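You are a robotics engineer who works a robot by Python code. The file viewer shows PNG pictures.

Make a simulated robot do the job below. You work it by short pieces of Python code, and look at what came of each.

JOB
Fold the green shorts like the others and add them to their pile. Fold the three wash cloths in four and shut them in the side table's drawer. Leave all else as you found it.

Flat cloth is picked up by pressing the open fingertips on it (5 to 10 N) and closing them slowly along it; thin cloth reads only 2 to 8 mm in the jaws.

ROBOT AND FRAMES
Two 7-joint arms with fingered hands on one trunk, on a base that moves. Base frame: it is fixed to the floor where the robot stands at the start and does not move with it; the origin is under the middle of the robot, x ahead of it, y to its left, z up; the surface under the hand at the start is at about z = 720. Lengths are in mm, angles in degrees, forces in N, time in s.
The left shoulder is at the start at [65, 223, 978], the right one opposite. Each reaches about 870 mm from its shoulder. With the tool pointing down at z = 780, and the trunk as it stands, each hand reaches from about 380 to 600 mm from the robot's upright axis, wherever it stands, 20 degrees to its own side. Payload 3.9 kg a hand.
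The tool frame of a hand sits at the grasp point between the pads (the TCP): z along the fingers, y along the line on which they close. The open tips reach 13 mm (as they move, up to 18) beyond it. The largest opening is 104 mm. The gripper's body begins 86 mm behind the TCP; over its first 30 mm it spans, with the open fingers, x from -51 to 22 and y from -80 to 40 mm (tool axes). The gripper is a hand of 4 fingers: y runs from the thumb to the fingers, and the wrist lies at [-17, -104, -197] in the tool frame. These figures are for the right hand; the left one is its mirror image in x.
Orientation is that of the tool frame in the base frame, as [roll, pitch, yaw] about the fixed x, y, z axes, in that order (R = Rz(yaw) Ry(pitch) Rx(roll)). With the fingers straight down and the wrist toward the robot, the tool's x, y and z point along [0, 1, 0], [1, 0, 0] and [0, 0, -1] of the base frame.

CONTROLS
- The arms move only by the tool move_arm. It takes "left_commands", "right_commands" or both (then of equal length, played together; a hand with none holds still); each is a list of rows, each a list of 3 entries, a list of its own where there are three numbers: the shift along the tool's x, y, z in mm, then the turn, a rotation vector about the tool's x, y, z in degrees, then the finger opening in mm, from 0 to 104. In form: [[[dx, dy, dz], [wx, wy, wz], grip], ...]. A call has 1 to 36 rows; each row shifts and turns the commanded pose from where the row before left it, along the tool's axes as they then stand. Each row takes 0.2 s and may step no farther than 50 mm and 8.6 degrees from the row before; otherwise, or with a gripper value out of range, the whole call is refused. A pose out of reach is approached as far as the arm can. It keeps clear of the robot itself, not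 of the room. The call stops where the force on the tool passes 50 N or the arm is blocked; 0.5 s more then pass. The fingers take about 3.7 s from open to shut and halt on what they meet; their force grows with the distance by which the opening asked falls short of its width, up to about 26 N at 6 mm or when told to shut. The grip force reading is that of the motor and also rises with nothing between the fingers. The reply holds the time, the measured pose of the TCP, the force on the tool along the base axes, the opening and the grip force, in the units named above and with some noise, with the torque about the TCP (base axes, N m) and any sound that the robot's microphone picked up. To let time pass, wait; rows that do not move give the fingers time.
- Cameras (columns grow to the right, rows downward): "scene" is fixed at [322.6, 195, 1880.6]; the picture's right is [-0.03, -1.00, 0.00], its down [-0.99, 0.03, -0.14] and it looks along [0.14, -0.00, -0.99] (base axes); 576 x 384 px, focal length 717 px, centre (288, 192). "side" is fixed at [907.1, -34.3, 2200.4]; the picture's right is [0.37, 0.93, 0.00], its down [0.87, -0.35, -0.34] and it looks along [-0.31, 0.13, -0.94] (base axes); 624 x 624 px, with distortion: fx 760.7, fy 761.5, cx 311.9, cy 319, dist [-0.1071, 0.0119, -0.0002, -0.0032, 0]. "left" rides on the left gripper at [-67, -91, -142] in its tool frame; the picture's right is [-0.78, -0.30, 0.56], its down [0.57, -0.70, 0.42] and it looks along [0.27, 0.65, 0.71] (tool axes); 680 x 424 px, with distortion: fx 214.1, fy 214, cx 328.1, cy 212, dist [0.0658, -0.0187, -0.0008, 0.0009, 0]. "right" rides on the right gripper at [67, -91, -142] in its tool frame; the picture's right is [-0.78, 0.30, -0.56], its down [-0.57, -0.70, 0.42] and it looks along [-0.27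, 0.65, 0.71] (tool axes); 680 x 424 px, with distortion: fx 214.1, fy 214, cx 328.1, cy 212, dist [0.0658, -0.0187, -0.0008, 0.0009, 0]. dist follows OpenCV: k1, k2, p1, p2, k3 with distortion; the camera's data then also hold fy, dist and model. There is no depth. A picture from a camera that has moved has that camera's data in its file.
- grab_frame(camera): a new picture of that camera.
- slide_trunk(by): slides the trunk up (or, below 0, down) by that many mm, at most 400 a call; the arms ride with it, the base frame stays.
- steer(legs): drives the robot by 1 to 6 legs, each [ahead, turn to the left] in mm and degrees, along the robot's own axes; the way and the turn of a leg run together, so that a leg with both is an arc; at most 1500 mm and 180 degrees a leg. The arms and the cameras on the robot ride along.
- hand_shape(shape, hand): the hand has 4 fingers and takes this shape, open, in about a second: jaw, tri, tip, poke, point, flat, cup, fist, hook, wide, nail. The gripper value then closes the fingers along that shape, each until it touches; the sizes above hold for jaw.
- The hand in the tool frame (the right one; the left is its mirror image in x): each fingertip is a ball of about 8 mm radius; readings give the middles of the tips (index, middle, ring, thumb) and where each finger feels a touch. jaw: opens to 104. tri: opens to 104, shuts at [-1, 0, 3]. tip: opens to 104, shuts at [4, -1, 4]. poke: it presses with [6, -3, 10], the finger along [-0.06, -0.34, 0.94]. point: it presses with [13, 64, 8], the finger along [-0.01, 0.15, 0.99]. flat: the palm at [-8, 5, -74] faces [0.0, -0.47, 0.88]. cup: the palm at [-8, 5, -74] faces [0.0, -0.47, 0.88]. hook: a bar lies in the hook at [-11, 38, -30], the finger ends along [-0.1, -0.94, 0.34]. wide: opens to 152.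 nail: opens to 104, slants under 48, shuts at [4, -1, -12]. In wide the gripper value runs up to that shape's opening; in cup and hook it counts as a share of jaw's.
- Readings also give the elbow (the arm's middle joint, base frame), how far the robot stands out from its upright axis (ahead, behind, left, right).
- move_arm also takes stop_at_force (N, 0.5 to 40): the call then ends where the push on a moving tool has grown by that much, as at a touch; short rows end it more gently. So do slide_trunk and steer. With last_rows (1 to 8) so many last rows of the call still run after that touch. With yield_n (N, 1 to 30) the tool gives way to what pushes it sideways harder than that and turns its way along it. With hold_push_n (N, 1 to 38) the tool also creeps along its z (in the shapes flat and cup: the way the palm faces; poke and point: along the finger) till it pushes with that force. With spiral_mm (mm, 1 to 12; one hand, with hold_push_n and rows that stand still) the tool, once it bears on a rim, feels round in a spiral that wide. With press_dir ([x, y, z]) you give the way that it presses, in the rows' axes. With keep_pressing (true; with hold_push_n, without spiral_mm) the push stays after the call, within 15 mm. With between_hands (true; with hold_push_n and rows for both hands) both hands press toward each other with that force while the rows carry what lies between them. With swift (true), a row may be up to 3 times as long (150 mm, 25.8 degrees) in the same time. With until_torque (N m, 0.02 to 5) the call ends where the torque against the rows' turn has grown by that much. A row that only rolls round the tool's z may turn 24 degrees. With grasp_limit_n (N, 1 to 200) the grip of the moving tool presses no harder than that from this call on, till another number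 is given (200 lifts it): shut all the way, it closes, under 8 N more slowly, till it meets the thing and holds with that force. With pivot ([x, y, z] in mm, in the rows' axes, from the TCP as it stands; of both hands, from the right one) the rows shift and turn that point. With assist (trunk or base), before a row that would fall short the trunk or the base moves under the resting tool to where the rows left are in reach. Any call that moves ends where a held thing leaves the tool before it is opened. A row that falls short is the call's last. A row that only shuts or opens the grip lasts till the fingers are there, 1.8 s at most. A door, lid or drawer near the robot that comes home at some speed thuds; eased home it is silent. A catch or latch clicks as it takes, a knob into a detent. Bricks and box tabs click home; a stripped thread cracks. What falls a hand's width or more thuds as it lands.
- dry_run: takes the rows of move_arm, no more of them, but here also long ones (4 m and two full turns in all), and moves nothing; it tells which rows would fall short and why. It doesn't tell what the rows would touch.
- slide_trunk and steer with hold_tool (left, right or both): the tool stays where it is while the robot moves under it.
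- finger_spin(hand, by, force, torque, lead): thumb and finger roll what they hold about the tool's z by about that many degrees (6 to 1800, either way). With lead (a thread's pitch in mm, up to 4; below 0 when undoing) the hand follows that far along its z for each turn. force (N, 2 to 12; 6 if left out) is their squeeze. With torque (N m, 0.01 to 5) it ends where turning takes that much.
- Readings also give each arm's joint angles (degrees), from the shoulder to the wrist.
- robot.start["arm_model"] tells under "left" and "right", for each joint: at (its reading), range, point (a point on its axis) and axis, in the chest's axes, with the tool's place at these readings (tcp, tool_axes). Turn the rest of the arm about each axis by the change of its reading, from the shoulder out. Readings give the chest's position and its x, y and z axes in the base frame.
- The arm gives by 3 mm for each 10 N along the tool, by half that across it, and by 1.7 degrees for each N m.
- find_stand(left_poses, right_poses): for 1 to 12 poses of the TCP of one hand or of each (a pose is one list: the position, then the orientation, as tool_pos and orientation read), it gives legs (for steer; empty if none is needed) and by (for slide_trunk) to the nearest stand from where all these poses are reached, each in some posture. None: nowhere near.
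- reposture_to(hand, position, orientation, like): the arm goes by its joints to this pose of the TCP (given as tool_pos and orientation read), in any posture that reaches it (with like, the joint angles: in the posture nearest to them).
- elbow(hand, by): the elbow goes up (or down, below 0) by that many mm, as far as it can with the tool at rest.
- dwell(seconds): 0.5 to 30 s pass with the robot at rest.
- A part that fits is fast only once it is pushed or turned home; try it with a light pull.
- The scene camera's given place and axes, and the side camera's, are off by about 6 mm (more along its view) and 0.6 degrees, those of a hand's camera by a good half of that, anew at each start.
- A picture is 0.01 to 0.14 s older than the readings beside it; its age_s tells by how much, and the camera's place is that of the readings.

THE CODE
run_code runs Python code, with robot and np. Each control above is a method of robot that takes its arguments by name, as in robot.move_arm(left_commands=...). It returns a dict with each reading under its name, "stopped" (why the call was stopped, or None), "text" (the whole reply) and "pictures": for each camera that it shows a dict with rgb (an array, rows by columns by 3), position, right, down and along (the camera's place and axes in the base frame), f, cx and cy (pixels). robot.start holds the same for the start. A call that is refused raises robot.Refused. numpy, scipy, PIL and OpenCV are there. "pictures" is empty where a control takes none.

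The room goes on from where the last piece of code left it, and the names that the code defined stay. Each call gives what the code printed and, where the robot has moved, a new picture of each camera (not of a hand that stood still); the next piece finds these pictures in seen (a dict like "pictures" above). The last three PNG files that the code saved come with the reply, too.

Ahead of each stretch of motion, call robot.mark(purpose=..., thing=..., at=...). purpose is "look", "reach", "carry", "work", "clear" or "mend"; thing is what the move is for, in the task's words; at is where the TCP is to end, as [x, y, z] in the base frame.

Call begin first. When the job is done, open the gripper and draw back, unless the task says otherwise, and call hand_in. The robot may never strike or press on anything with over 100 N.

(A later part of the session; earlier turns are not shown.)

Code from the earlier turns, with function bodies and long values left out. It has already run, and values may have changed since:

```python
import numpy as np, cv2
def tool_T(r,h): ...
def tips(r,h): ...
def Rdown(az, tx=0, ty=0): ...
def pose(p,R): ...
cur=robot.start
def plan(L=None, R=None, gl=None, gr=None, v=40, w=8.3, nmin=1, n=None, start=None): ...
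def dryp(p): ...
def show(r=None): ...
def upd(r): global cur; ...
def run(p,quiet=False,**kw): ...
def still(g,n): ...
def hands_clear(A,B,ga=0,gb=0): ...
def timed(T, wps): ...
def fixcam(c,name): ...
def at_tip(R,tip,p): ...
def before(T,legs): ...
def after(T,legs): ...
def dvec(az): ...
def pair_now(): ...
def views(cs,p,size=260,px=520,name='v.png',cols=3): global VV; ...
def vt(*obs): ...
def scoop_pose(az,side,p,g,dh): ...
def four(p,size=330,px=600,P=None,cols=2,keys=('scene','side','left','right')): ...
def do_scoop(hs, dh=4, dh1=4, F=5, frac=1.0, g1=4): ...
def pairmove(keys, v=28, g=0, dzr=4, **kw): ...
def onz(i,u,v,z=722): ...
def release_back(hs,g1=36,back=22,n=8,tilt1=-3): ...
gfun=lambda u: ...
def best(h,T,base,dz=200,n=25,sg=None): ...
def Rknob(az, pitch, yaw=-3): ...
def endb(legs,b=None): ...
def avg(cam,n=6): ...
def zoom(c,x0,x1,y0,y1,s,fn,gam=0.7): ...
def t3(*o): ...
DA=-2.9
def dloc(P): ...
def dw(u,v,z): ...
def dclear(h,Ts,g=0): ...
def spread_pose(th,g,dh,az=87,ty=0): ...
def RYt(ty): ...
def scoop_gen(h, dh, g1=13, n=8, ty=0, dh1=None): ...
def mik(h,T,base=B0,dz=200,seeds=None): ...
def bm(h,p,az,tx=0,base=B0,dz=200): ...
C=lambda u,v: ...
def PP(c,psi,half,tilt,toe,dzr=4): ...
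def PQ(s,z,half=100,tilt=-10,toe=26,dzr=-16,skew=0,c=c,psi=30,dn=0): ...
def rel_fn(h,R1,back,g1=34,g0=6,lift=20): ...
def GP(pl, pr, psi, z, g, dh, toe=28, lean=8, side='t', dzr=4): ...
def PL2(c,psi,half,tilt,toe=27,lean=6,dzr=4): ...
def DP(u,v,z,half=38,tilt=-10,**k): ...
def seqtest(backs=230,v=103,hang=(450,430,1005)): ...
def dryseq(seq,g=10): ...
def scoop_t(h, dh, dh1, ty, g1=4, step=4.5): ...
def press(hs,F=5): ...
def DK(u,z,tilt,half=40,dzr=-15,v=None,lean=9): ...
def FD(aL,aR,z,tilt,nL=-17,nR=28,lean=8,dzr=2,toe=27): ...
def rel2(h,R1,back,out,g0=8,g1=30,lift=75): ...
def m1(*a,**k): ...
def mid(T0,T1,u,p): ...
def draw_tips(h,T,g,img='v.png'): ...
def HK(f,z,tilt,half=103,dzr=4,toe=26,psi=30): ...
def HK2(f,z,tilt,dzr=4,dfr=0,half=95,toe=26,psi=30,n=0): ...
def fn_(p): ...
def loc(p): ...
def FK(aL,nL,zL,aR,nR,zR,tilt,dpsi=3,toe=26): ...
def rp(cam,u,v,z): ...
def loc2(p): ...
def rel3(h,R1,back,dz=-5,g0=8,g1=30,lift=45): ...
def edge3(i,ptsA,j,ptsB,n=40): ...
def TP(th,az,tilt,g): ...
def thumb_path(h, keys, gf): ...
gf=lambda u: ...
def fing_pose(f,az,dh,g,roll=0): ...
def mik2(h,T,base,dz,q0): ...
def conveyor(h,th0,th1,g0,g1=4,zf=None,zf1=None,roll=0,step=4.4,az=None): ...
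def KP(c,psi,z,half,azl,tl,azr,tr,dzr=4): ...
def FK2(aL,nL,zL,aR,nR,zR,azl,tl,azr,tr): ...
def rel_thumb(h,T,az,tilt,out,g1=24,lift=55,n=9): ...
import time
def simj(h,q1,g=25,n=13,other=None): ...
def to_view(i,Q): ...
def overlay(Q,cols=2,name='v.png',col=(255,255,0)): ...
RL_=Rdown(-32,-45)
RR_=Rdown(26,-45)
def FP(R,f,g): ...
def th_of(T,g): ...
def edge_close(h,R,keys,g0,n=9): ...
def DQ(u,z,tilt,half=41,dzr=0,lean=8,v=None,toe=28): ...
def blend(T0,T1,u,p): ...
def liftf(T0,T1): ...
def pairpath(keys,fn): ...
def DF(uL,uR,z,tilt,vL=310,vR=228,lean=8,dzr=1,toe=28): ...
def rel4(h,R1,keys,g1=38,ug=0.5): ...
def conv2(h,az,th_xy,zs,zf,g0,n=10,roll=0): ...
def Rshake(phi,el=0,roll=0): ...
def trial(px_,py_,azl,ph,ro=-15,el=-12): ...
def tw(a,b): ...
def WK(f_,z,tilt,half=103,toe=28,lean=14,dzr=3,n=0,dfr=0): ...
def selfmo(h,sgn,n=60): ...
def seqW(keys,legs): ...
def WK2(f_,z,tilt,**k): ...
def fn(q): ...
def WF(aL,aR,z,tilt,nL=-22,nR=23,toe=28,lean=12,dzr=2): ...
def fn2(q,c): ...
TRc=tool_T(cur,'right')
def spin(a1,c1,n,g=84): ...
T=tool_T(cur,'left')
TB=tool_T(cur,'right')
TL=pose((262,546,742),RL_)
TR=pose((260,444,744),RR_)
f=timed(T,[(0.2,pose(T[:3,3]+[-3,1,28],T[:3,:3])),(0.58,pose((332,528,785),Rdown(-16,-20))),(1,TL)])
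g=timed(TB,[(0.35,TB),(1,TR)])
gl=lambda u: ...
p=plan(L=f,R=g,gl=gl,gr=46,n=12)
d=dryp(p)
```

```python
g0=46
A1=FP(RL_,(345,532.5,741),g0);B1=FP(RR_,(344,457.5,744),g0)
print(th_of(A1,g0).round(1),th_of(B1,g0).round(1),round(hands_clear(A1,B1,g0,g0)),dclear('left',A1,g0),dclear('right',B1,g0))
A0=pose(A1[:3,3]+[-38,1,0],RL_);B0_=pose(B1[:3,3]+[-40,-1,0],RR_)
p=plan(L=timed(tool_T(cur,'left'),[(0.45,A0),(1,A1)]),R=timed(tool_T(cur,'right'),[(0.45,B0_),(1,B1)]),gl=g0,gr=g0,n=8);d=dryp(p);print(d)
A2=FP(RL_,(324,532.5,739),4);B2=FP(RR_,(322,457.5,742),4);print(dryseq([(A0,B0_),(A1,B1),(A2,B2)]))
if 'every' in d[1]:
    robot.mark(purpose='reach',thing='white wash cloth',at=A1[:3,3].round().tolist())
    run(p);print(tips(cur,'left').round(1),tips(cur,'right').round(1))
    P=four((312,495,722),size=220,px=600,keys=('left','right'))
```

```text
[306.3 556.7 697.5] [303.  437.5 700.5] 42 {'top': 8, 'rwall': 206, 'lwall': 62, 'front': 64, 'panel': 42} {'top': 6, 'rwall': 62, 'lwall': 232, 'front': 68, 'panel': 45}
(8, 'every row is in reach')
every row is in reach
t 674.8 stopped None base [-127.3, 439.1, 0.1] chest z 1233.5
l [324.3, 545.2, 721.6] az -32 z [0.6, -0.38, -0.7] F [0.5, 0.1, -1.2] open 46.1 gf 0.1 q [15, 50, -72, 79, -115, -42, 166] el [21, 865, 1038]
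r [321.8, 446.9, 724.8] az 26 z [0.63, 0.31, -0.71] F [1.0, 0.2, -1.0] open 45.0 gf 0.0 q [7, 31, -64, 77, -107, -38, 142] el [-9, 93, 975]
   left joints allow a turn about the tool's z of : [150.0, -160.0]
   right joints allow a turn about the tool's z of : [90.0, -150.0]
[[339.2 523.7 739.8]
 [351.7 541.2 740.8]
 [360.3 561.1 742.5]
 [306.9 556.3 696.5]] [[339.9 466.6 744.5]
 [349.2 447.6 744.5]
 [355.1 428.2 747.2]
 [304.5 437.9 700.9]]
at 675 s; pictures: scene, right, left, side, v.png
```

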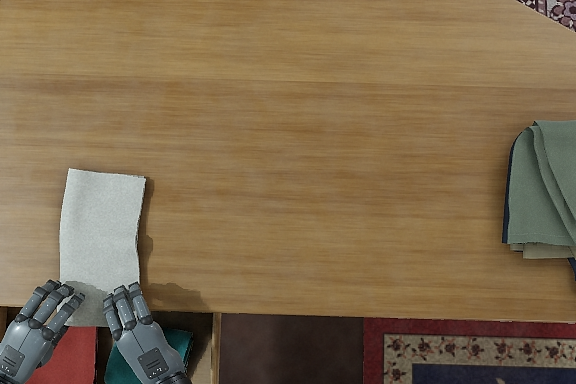

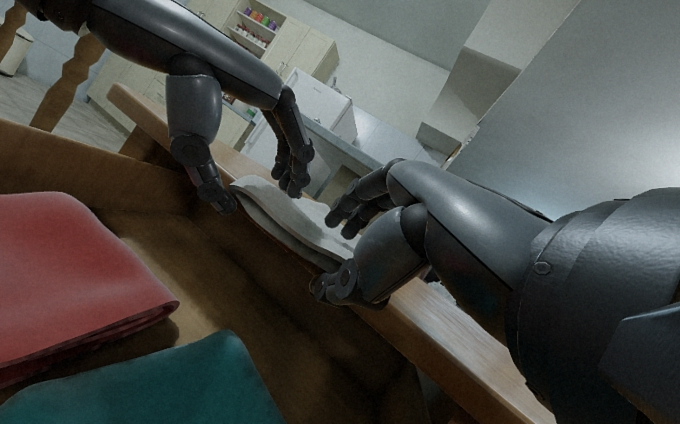

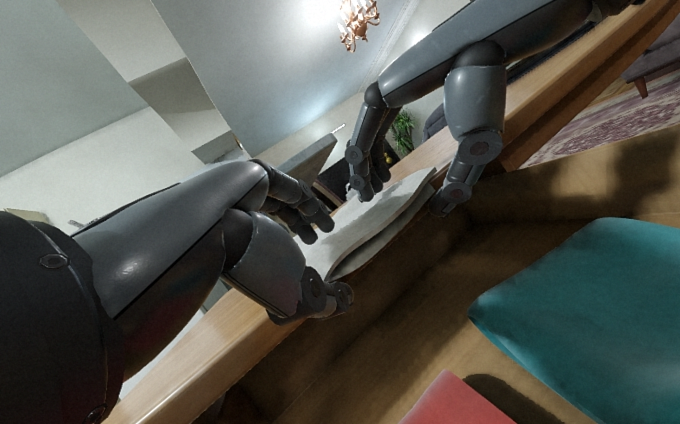

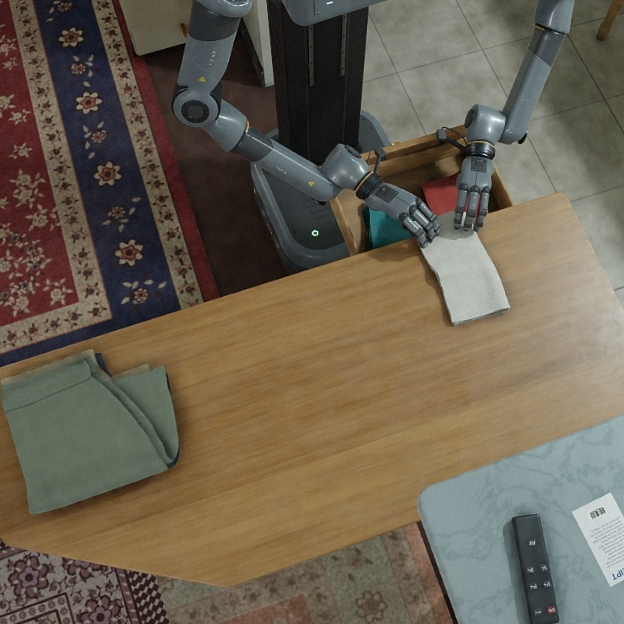

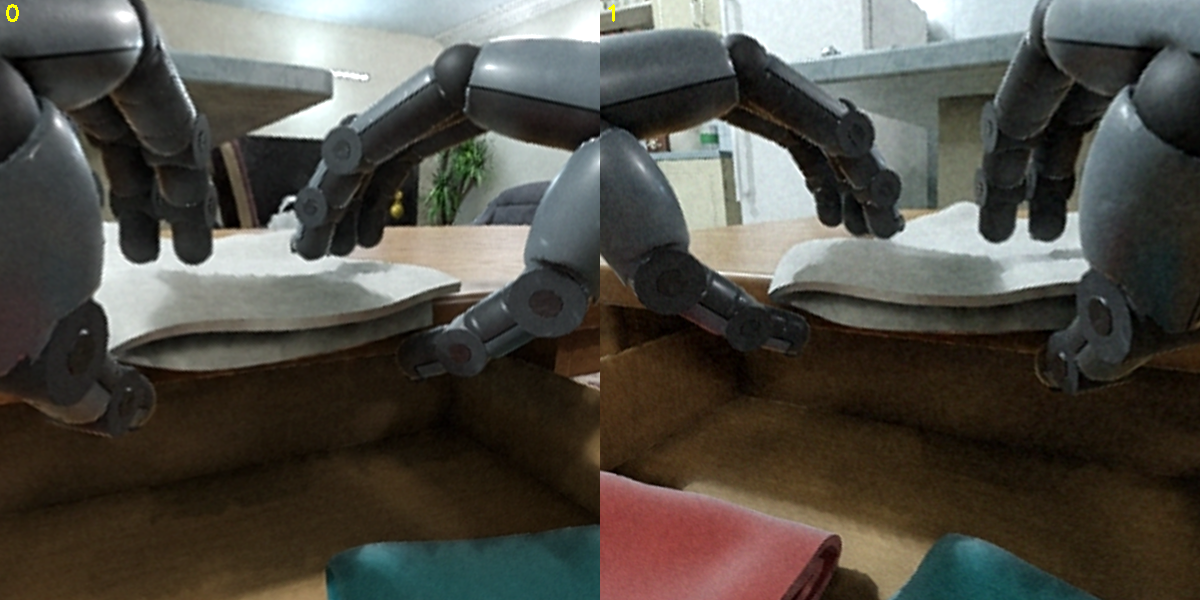

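```python
rl,TsL=edge_close('left',RL_,[(46,(345,532.5,741)),(25,(335,532,737)),(4,(324,532,738))],46)
rr,TsR=edge_close('right',RR_,[(46,(344,457.5,744)),(25,(333,459,739)),(4,(322,459,740))],46)
p={'left_commands':rl,'right_commands':rr};d=dryp(p);print(d)
if 'every' in d[1]:
    robot.mark(purpose='reach',thing='white wash cloth',at=TsL[-1][:3,3].round().tolist())
    run(p);print(tips(cur,'left').round(1),tips(cur,'right').round(1))
    P=four((312,495,728),size=200,px=600)
```

```text
(14, 'every row is in reach')
t 678.1 stopped None base [-127.3, 439.1, 0.1] chest z 1233.5
l [315.5, 537.6, 733.3] az -32 z [0.6, -0.38, -0.71] F [0.3, 0.4, -1.1] open 8.8 gf 11.6 q [13, 52, -71, 83, -113, -41, 163] el [13, 870, 1041]
r [313.3, 455.1, 735.7] az 26 z [0.63, 0.31, -0.71] F [1.6, -0.2, -1.1] open 10.7 gf 25.7 q [5, 31, -63, 80, -106, -37, 138] el [-19, 94, 973]
   left_mean force : [0.41, 0.4, -0.99]
   right_mean force : [1.59, -0.14, -1.25]
   left joints allow a turn about the tool's z of : [160.0, -160.0]
   right joints allow a turn about the tool's z of : [90.0, -150.0]
[[319.7 525.1 739.7]
 [331.5 540.4 739.9]
 [337.7 559.3 738.3]
 [310.8 539.1 725. ]] [[320.2 467.1 742. ]
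 [331.8 451.6 744.4]
 [332.4 430.9 742.4]
 [310.7 454.7 733.4]]
at 678 s; pictures: scene, right, left, side, v.png
```

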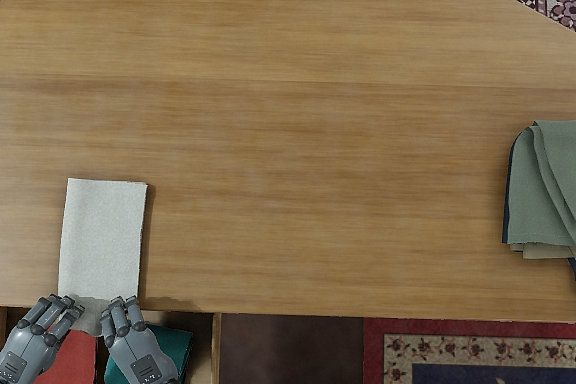

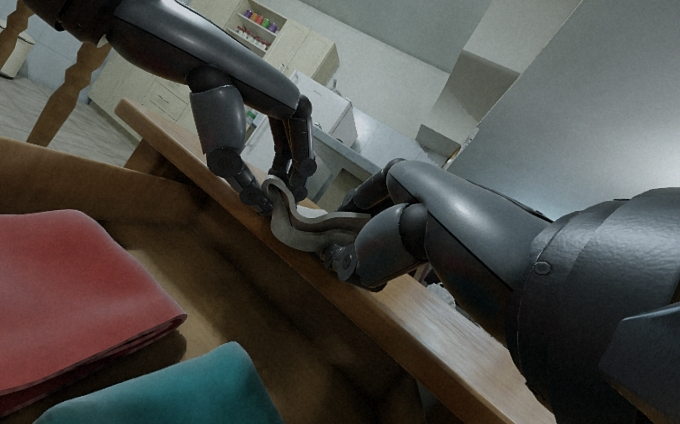

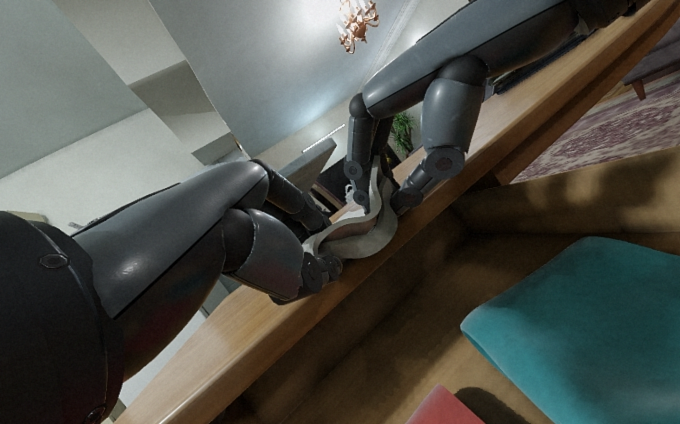

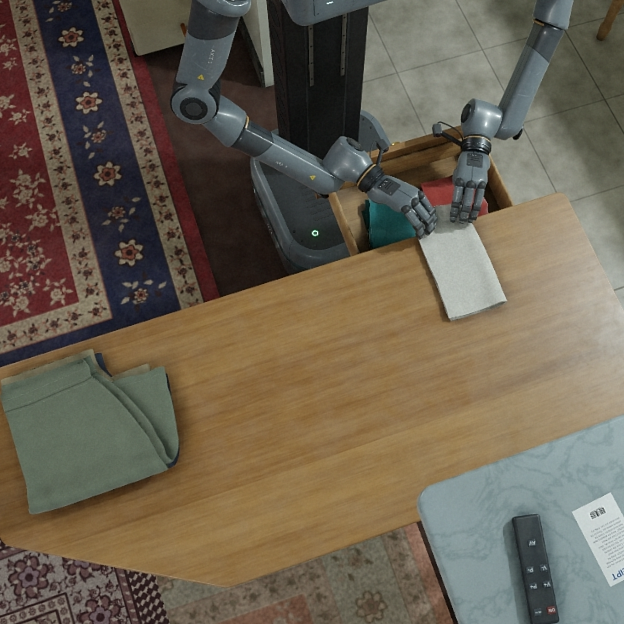

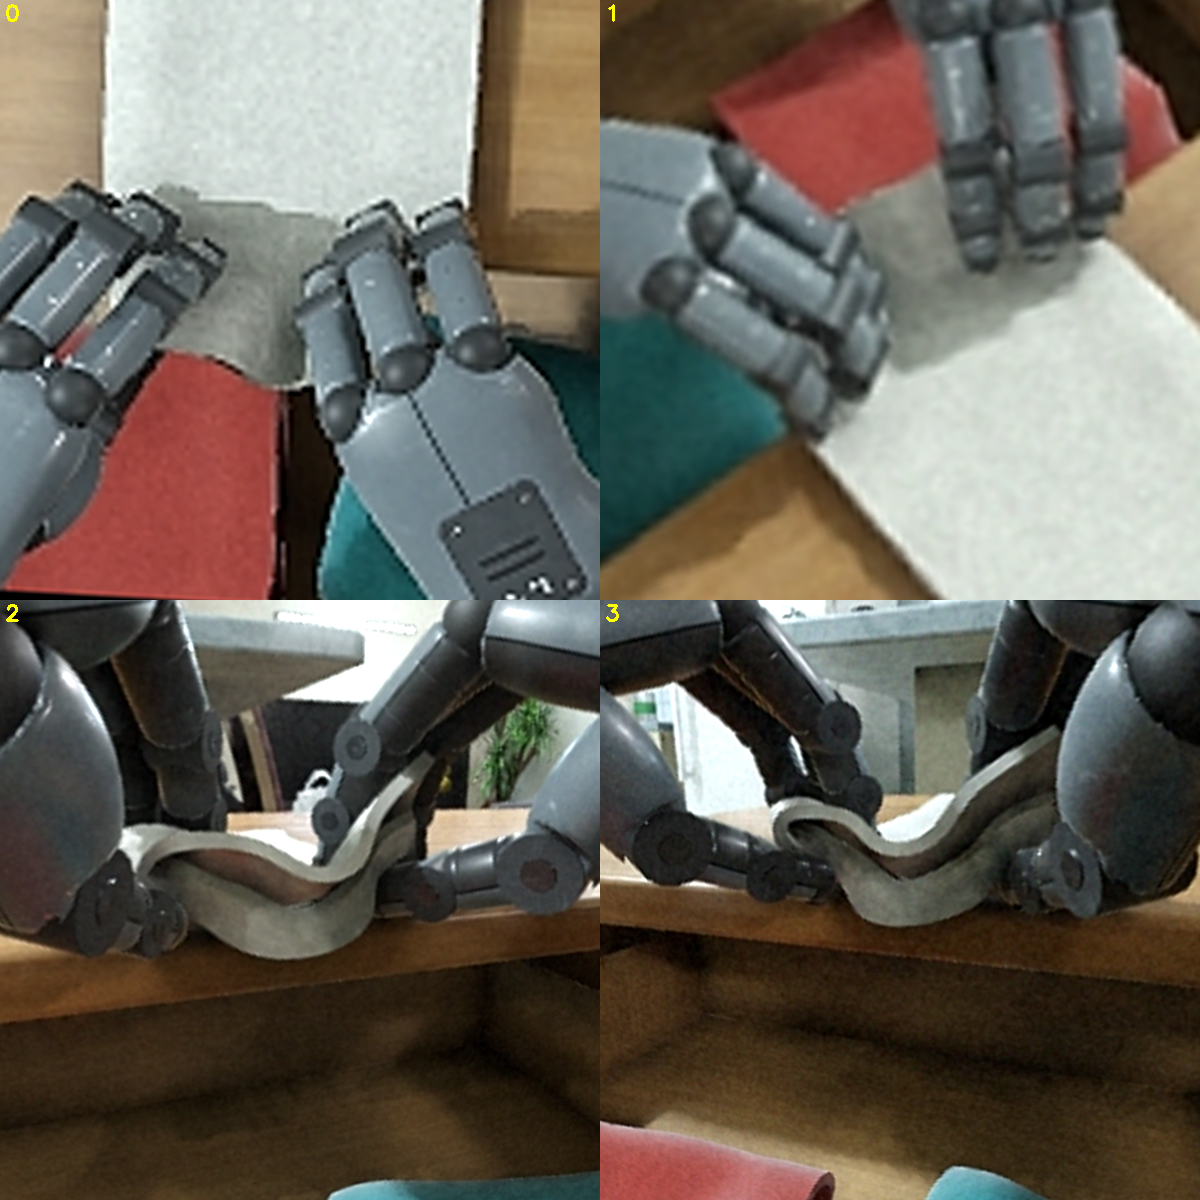

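```python
PSI=DA-10;F3=dvec(PSI);N3=dvec(PSI+90);E0=dw(72,124,0)
def TQ(a,z,tilt,half=41,dzr=0,lean=8,n=0,toe=28,da=0):
    A,B=PL2(E0+a*F3+n*N3+[0,0,z],PSI,half,tilt,toe=toe,lean=lean,dzr=dzr);B[:3,3]+=da*F3;return A,B
dz=cur['chest position'][2]-979.4
keys=[(85,975,-20),(12,872,-9),(88,760,-16),(88,714,-19),(45,655,-18)]
for k in keys:
    A,B=TQ(*k);print(k,dloc(A[:3,3]).round(),dloc(B[:3,3]).round(),dclear('left',A,10),dclear('right',B,10))
for legs in([(-112,0)],[(-130,0)]):
    b=after(np.eye(4),legs)[1];print(np.round(b),[(m1('left',TQ(*k)[0],b,dz),m1('right',TQ(*k)[1],b,dz)) for k in keys])
```

```text
(85, 975, -20) [163. 150. 975.] [149.  69. 975.] {'top': 244, 'rwall': 327, 'lwall': 360, 'front': 329, 'panel': 309} {'top': 248, 'rwall': 299, 'lwall': 414, 'front': 322, 'panel': 301}
(12, 872, -9) [ 91. 162. 872.] [ 77.  82. 872.] {'top': 166, 'rwall': 242, 'lwall': 271, 'front': 207, 'panel': 185} {'top': 179, 'rwall': 202, 'lwall': 335, 'front': 201, 'panel': 178}
(88, 760, -16) [166. 149. 760.] [152.  68. 760.] {'top': 35, 'rwall': 154, 'lwall': 216, 'front': 167, 'panel': 157} {'top': 48, 'rwall': 95, 'lwall': 295, 'front': 152, 'panel': 140}
(88, 714, -19) [166. 149. 714.] [152.  68. 714.] {'top': 10, 'rwall': 133, 'lwall': 173, 'front': 137, 'panel': 111} {'top': 32, 'rwall': 56, 'lwall': 285, 'front': 119, 'panel': 106}
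(45, 655, -18) [123. 157. 655.] [109.  76. 655.] {'top': 41, 'rwall': 126, 'lwall': 121, 'front': 68, 'panel': 51} {'top': 63, 'rwall': 40, 'lwall': 269, 'front': 49, 'panel': 40}
[-239.  439.    0.] [(16, 15), (16, 18), (50, 43), (61, 53), (61, 58)]
[-257.  439.    0.] [(19, 18), (19, 20), (53, 45), (65, 56), (59, 58)]
at 678 s; pictures: none, as the robot has not moved
```

```python
legs=[(-125,0)]
A,B=TQ(80,976,-20);A_,B_=before(A,legs),before(B,legs);print(A_[:3,3].round(),B_[:3,3].round())
TA,TB=tool_T(cur,'left'),tool_T(cur,'right');f,g=liftf(TA,A_),liftf(TB,B_)
print([(round(np.linalg.norm(f(u)[:3,3]-g(u)[:3,3])),round(hands_clear(f(u),g(u),10,10))) for u in np.linspace(0,1,6)])
p=plan(L=f,R=g,gl=0,gr=0,n=14);p={k:still(0,2)+v for k,v in p.items()};d=dryp(p);print(d)
if 'every' in d[1]:
    robot.mark(purpose='carry',thing='white wash cloth',at=A[:3,3].round().tolist())
    r=run(p)
    P=four((A_[:3,3]+B_[:3,3])/2-[0,0,110],size=400,px=600)
```

```text
[388. 478. 976.] [370. 398. 976.]
[(83, 38), (82, 37), (82, 34), (82, 29), (82, 24), (82, 20)]
(16, 'every row is in reach')
t 682.0 stopped None base [-127.4, 439.1, 0.1] chest z 1233.1
l [388.0, 476.3, 975.3] az -43 z [0.24, -0.18, -0.95] F [-0.1, 0.2, -0.3] open 7.0 gf 11.6 q [64, 72, -90, 128, 9, -30, 75] el [130, 896, 1229]
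r [370.2, 398.1, 975.8] az 17 z [0.3, 0.06, -0.95] F [0.7, 0.4, -1.4] open 7.8 gf 25.7 q [14, 32, -47, 131, -7, -75, 47] el [37, 86, 991]
   left joints allow a turn about the tool's z of : [240.0, -60.0]
   right joints allow a turn about the tool's z of : [50.0, -260.0]
at 683 s; pictures: scene, right, left, side, v.png
```

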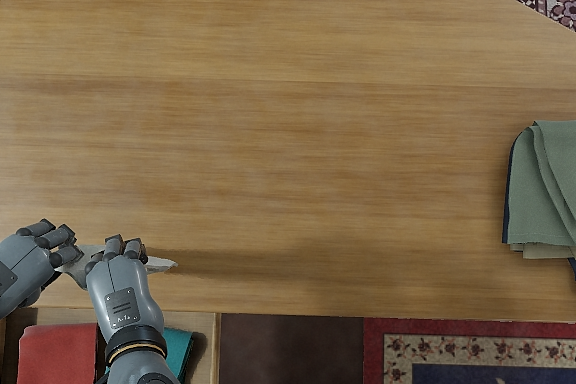

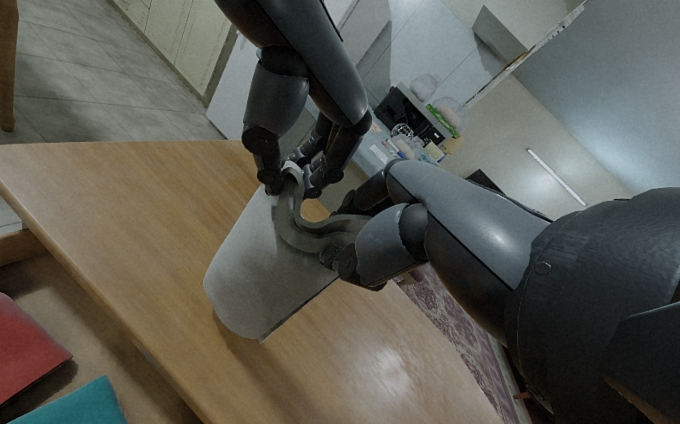

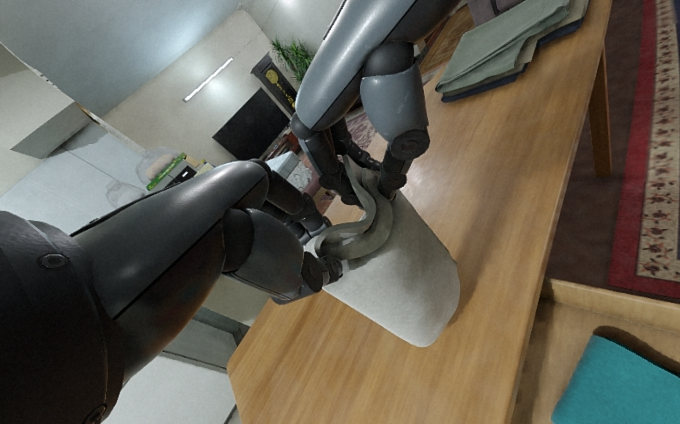

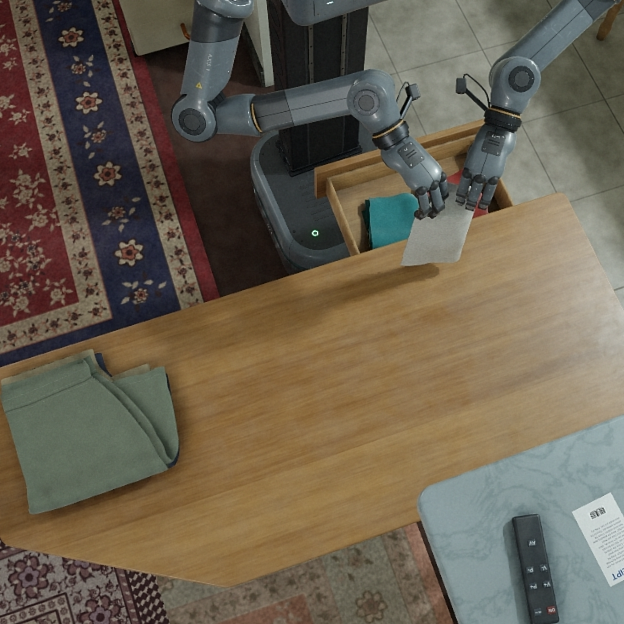

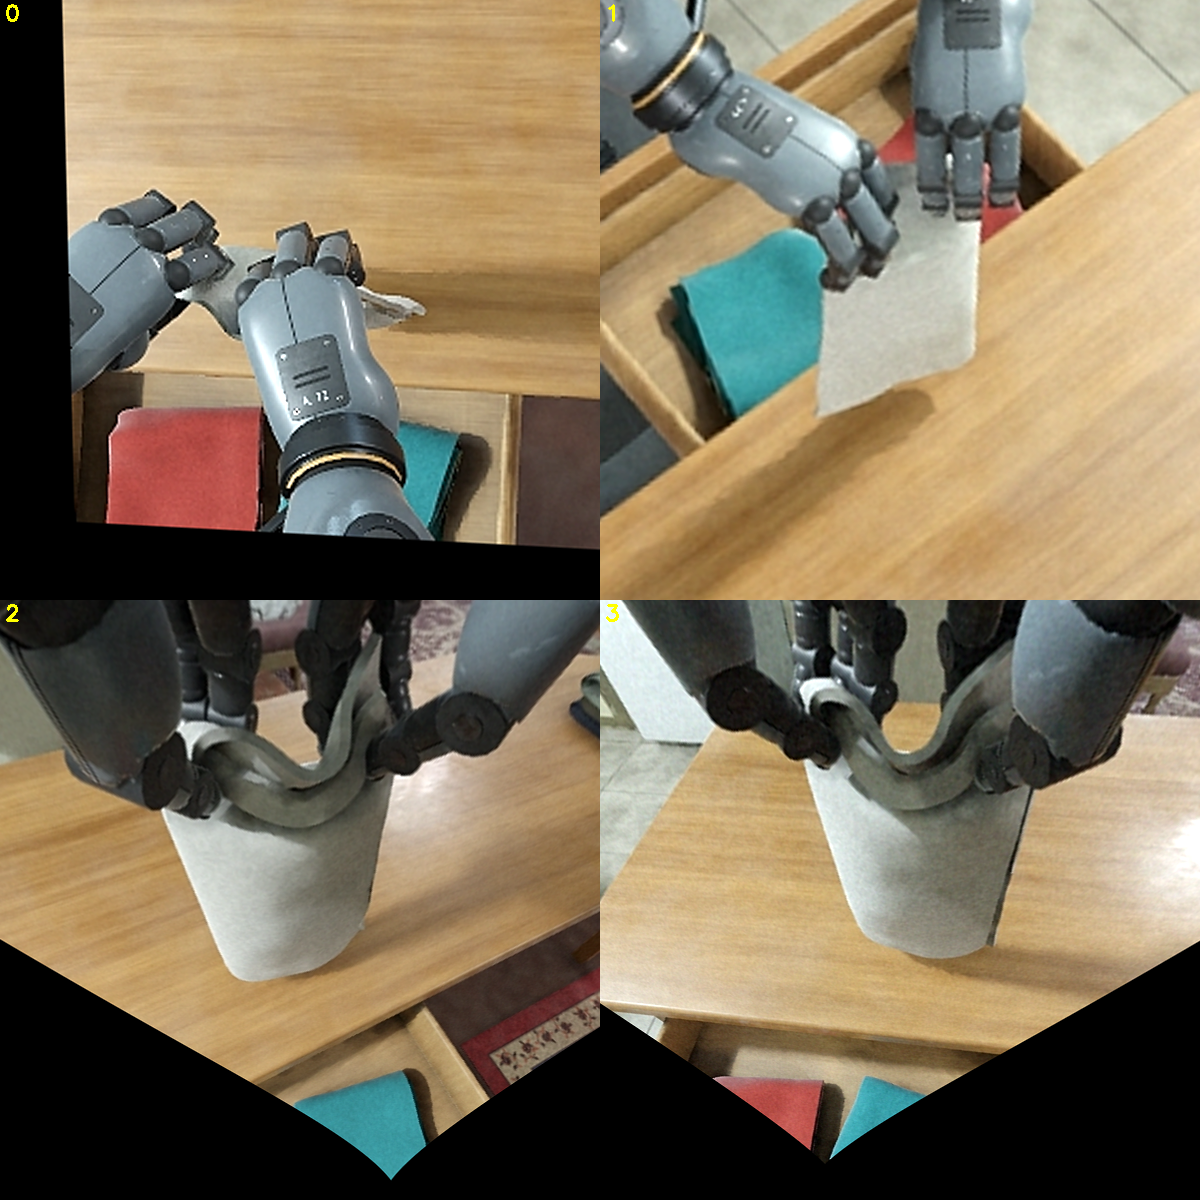

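```python
robot.mark(purpose='carry',thing='white wash cloth',at=A[:3,3].round().tolist())
r=robot.steer(legs=[[-125,0]]);upd(r);show();print(cur['left_fingertips'],cur['right_fingertips'])
time.sleep(1.0)
P=four(dw(135,112,680),size=400,px=600)
```

```text
t 684.8 stopped None base [-252.9, 440.5, -0.2] chest z 1233.3
l [265.5, 476.7, 975.2] az -43 z [0.24, -0.18, -0.95] F [-0.2, 0.2, -0.5] open 7.0 gf 11.1 q [64, 72, -90, 128, 9, -30, 75] el [6, 896, 1229]
r [247.0, 398.2, 975.8] az 17 z [0.3, 0.05, -0.95] F [0.2, 0.6, -1.3] open 7.8 gf 26.1 q [15, 32, -47, 131, -7, -75, 47] el [-84, 87, 991]
[[-7.0, 10.5, 2.5], [10.9, 10.8, 3.5], [30.4, 6.0, 1.0], [0.4, -9.8, 1.3]] [[8.5, 12.0, 3.7], [-10.5, 14.9, 3.7], [-30.1, 7.2, -0.4], [0.7, -5.6, 1.2]]
at 686 s; pictures: scene, right, left, side, v.png
```

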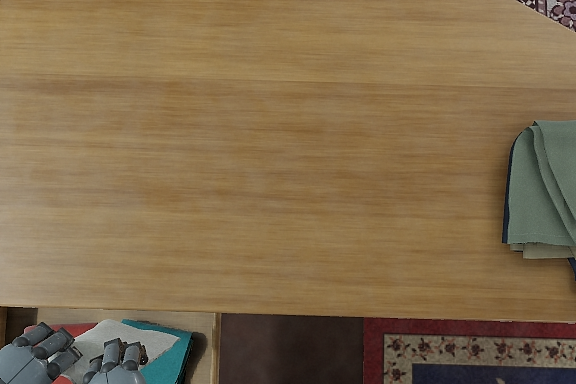

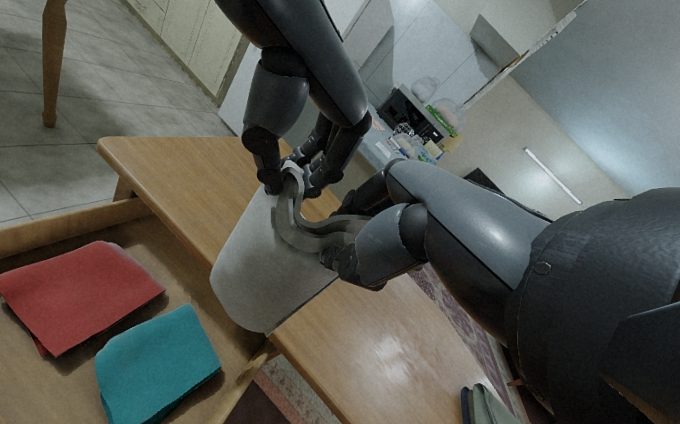

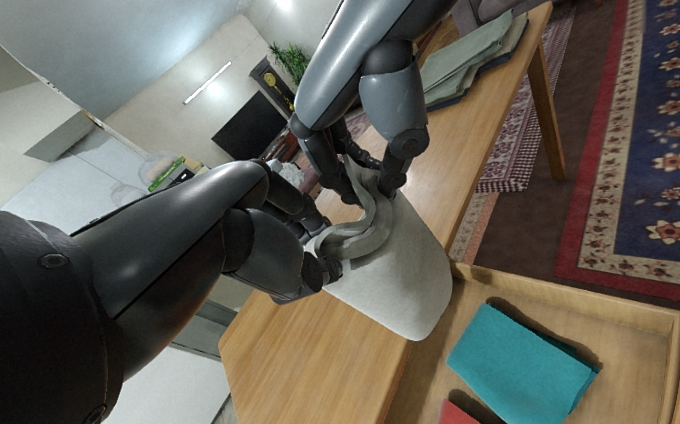

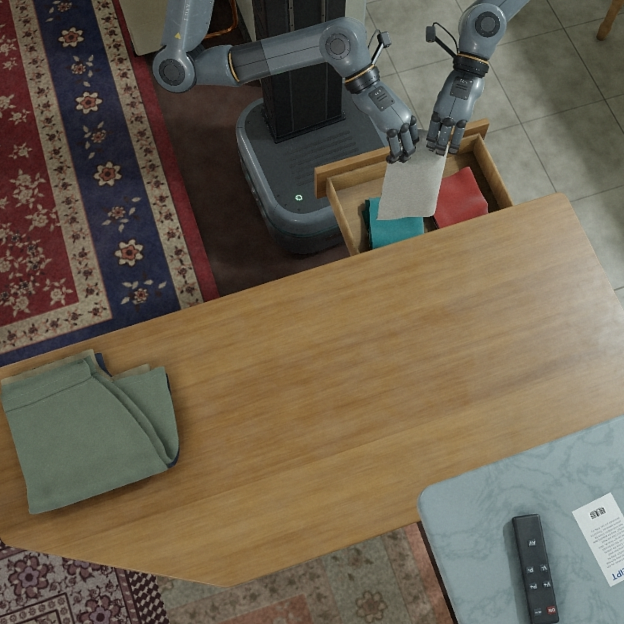

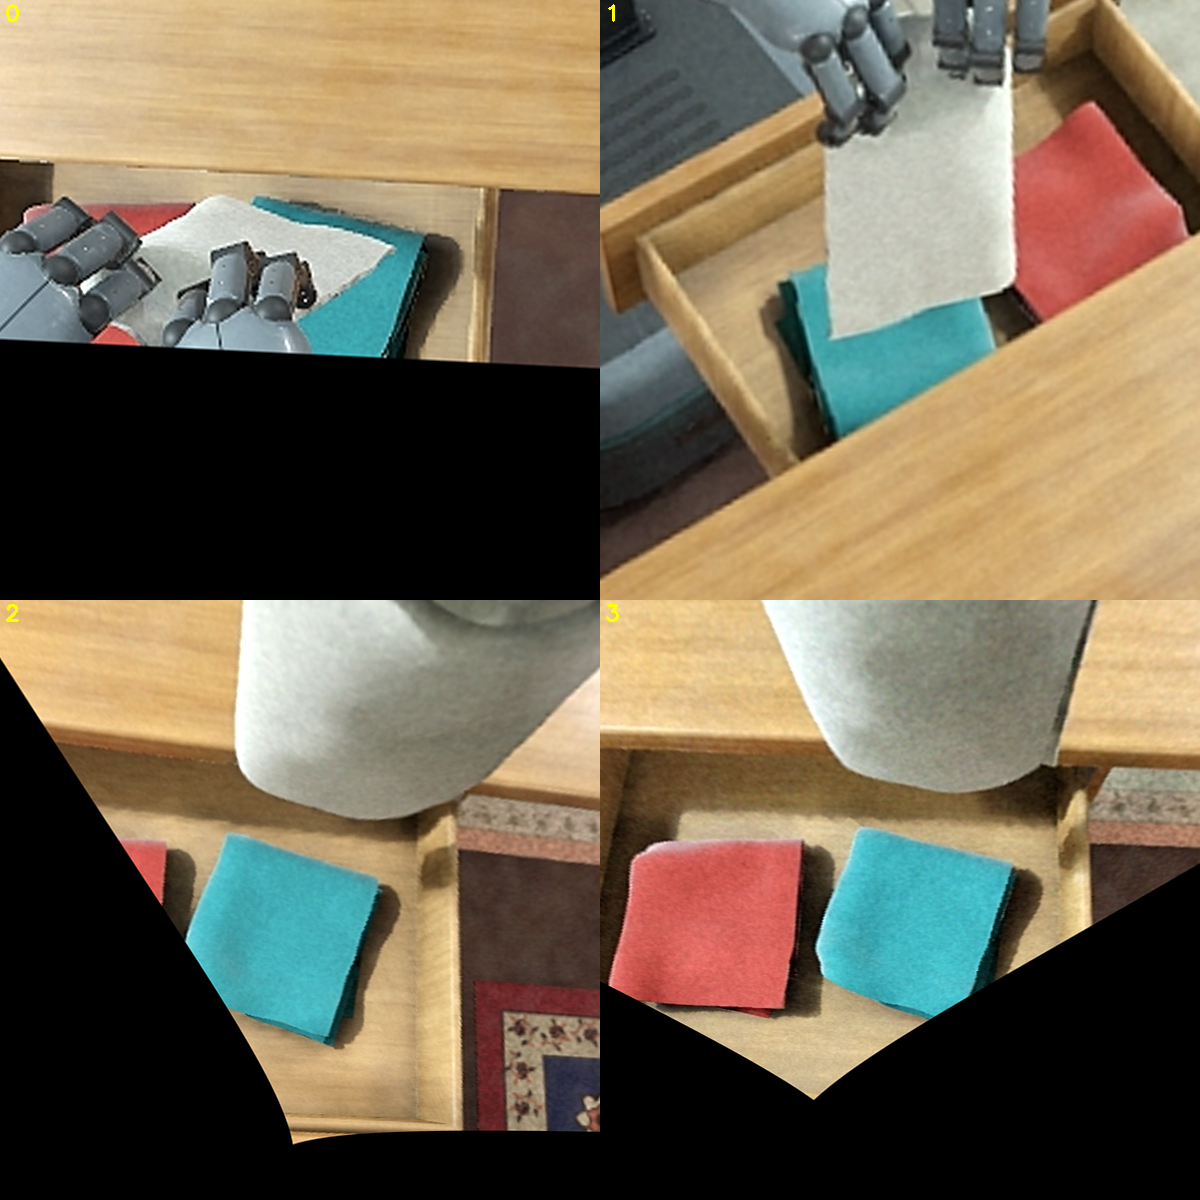

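```python
def fn3(q): return np.round([(q-E0)@F3,(q-E0)@N3,q[2]])
print('L',[fn3(onz(2,*uv,616)) for uv in[(227,834),(378,877),(330,1038),(230,1010)]])
print('R',[fn3(onz(3,*uv,616)) for uv in[(860,826),(1012,862),(818,950),(826,976),(930,1012)]])
print('S',[fn3(onz(0,*uv,616)) for uv in[(254,198),(426,233)]],'D',fn3(onz(1,790,274,616)))
print('teal z',vt((1,790,274),(2,330,1038)),vt((0,426,233),(2,378,877)),vt((0,426,233),(3,1012,862)))
print('low',fn3(vt((0,394,247),(1,832,338))[0]),fn3(vt((1,832,338),(3,1058,765))[0]),fn3(vt((0,215,197),(1,1012,284))[0]))
```

```text
L [array([121.,  60., 616.]), array([120., -64., 616.]), array([-12., -53., 616.]), array([-10.,  23., 616.])]
R [array([139.,  51., 616.]), array([135., -73., 616.]), array([ 33.,  57., 616.]), array([ 15.,  46., 616.]), array([  6., -35., 616.])]
S [array([118.,  59., 616.]), array([123., -65., 616.])] D [-16. -50. 616.]
teal z (array([152.2, 408.2, 622.9]), array([0., 0.])) (array([280.6, 364.8, 612.3]), array([0.3, 0.3])) (array([281.2, 359.6, 642.3]), array([1.7, 1.7]))
low [122. -69. 779.] [123. -74. 783.] [125.  50. 768.]
at 686 s; pictures: none, as the robot has not moved
```

```python
def TQ2(a,z,tilt,**k): return TQ(a,z,tilt,n=5,**k)
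f,g=pairpath([(0.55,(28,925,-13)),(1,(-4,872,-8))],TQ2);p=plan(L=f,R=g,gl=0,gr=0,n=14);d=dryp(p);print(d)
if 'every' in d[1]:
    robot.mark(purpose='carry',thing='white wash cloth',at=f(1)[:3,3].round().tolist())
    run(p);print(cur['left_fingertips'],cur['right_fingertips'])
    P=four(E0+[0,0,670],size=340,px=600,keys=('side','left','right'),cols=3)
```

```text
(14, 'every row is in reach')
t 689.9 stopped None base [-252.9, 440.5, -0.2] chest z 1233.7
l [182.0, 500.9, 872.9] az -41 z [0.04, -0.14, -0.99] F [-0.3, 0.3, -0.1] open 6.9 gf 12.0 q [53, 72, -96, 130, 5, -30, 76] el [-16, 906, 1195]
r [163.1, 422.3, 873.2] az 15 z [0.1, 0.1, -0.99] F [0.8, 0.9, -1.0] open 7.0 gf 25.7 q [2, 31, -56, 129, -12, -71, 52] el [-151, 90, 974]
   left joints allow a turn about the tool's z of : [240.0, -60.0]
   right joints allow a turn about the tool's z of : [50.0, -330.0]
[[-8.1, 10.5, 3.2], [10.9, 10.8, 3.5], [30.4, 6.0, 1.0], [0.4, -9.8, 1.3]] [[8.5, 12.0, 3.7], [-11.6, 14.4, 4.9], [-30.1, 7.2, -0.4], [1.7, -6.7, 0.4]]
at 690 s; pictures: scene, right, left, side, v.png
```

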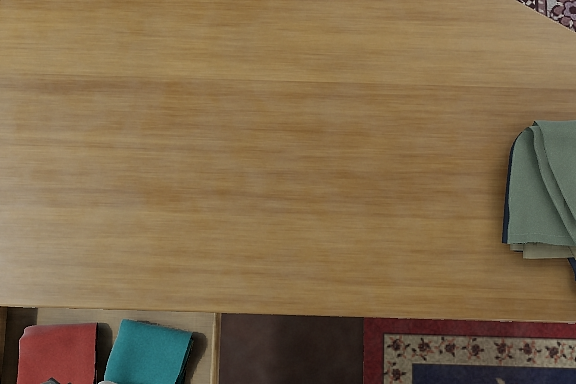

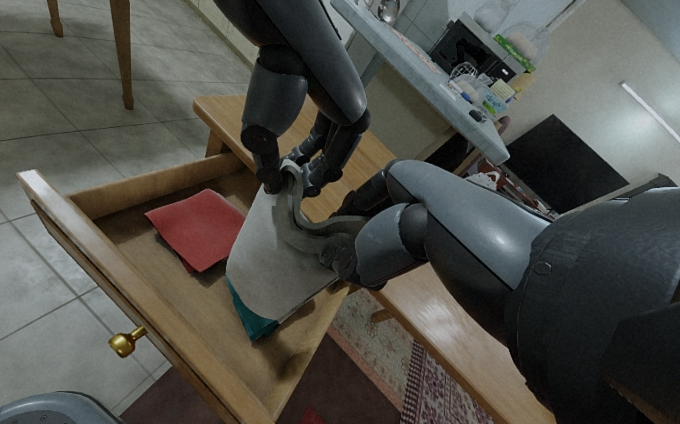

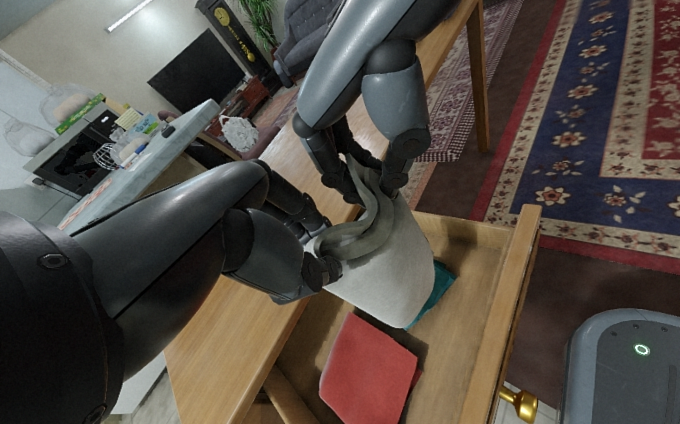

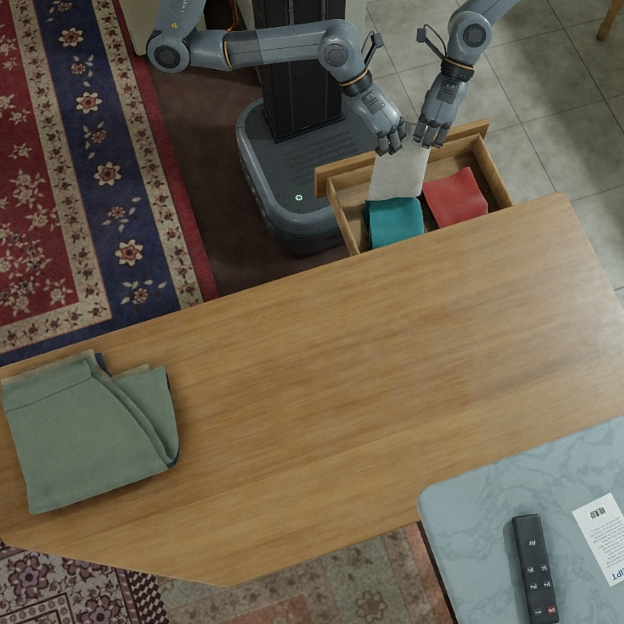

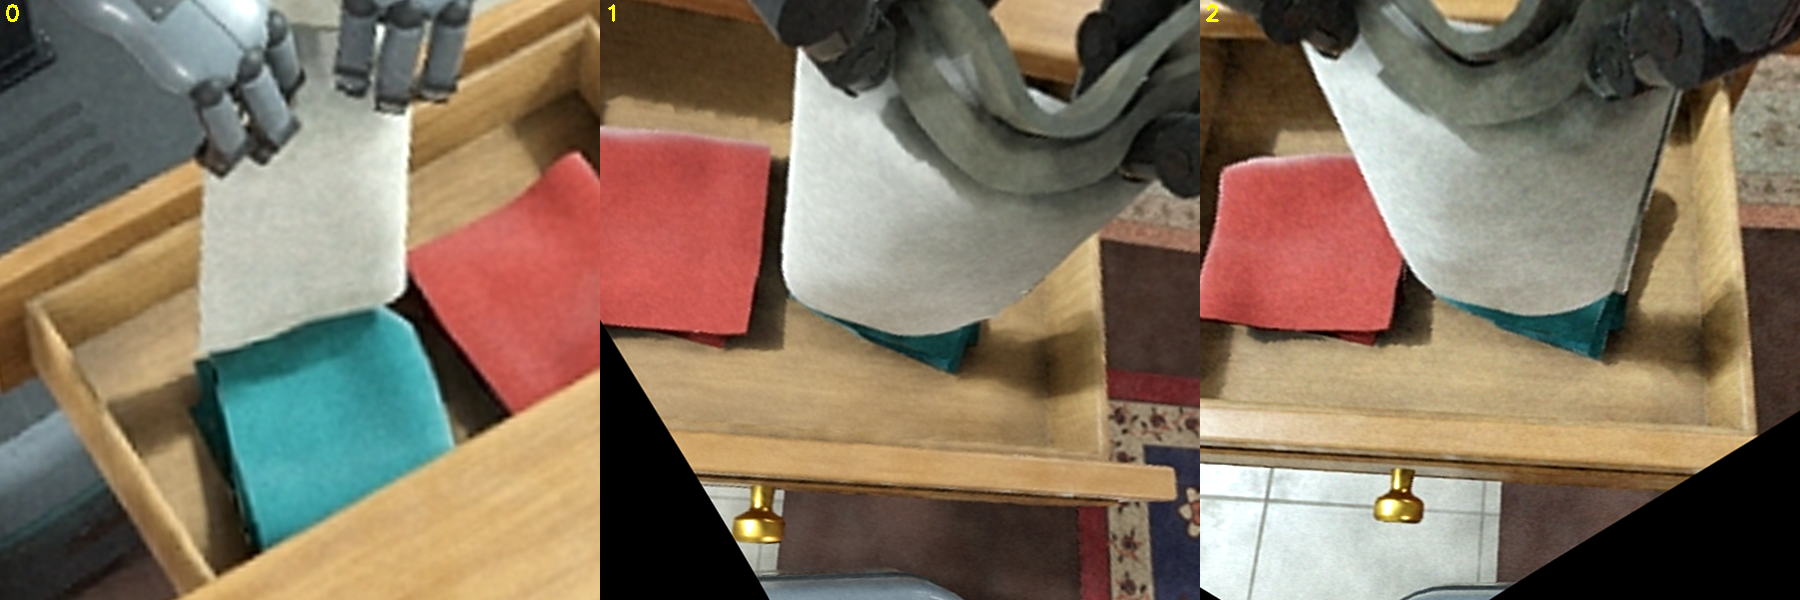

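```python
fr=[]
for i in range(8):
    a=robot.grab_frame(camera='side');b=robot.grab_frame(camera='right');fr.append((a['pictures']['side'],b['pictures']['right']))
views([fixcam(x[0],'side') for x in fr[:4]]+[fixcam(x[1],'right') for x in fr[:4]]+[fixcam(x[0],'side') for x in fr[4:]]+[fixcam(x[1],'right') for x in fr[4:]],E0+[0,0,640],size=200,px=360,cols=4)
```

```text
at 690 s; pictures: v.png
```

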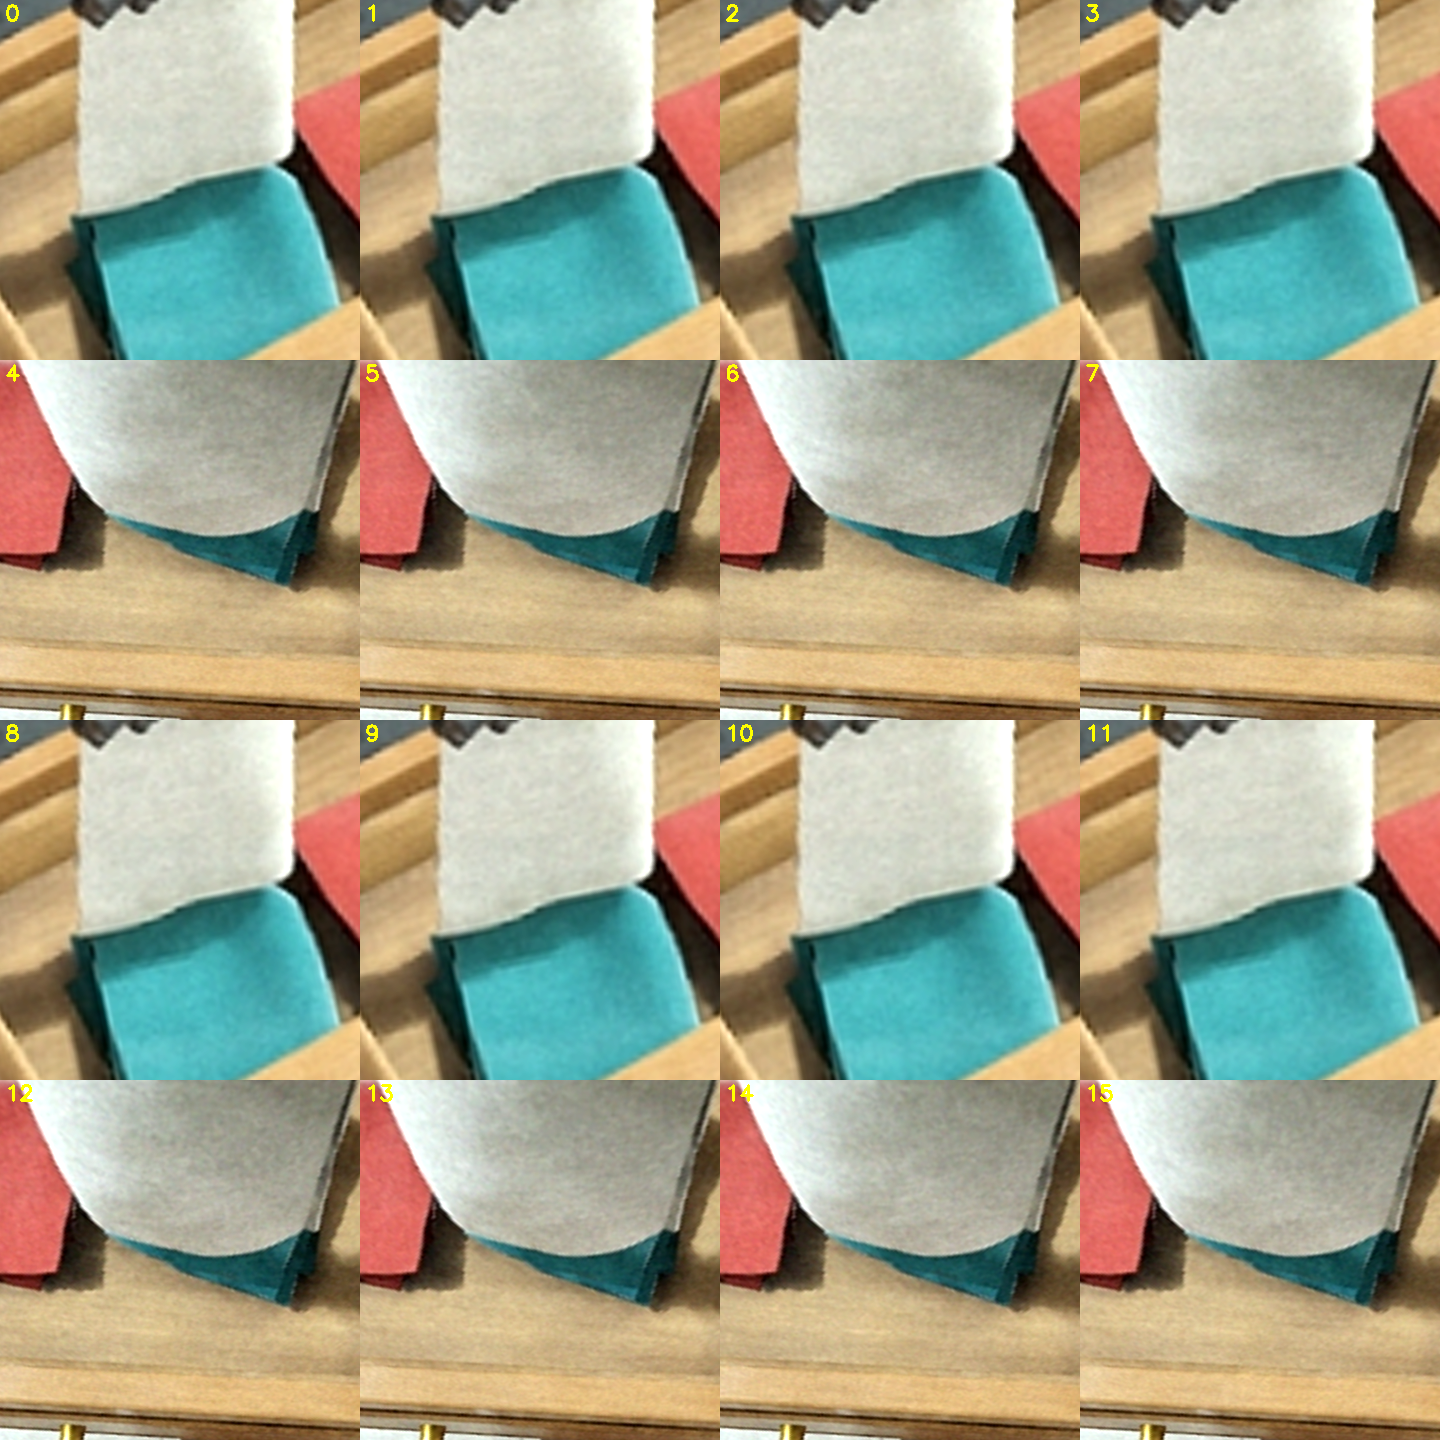

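```python
for o in[((0,80,217),(4,318,510)),((0,288,158),(4,88,492)),((0,185,187),(4,215,535))]:
    q,e=vt(*o);print(fn3(q),e)
print(fn3(onz(0,80,217,650)),fn3(onz(0,288,158,650)),fn3(onz(0,185,187,645)))
```

```text
[ 20. -67. 674.] [1.4 1.4]
[ 14.  57. 649.] [1.7 1.7]
[  7.  -9. 646.] [9.3 9.3]
[  7. -62. 650.] [ 14.  59. 650.] [  8.  -0. 645.]
at 690 s; pictures: none, as the robot has not moved
```

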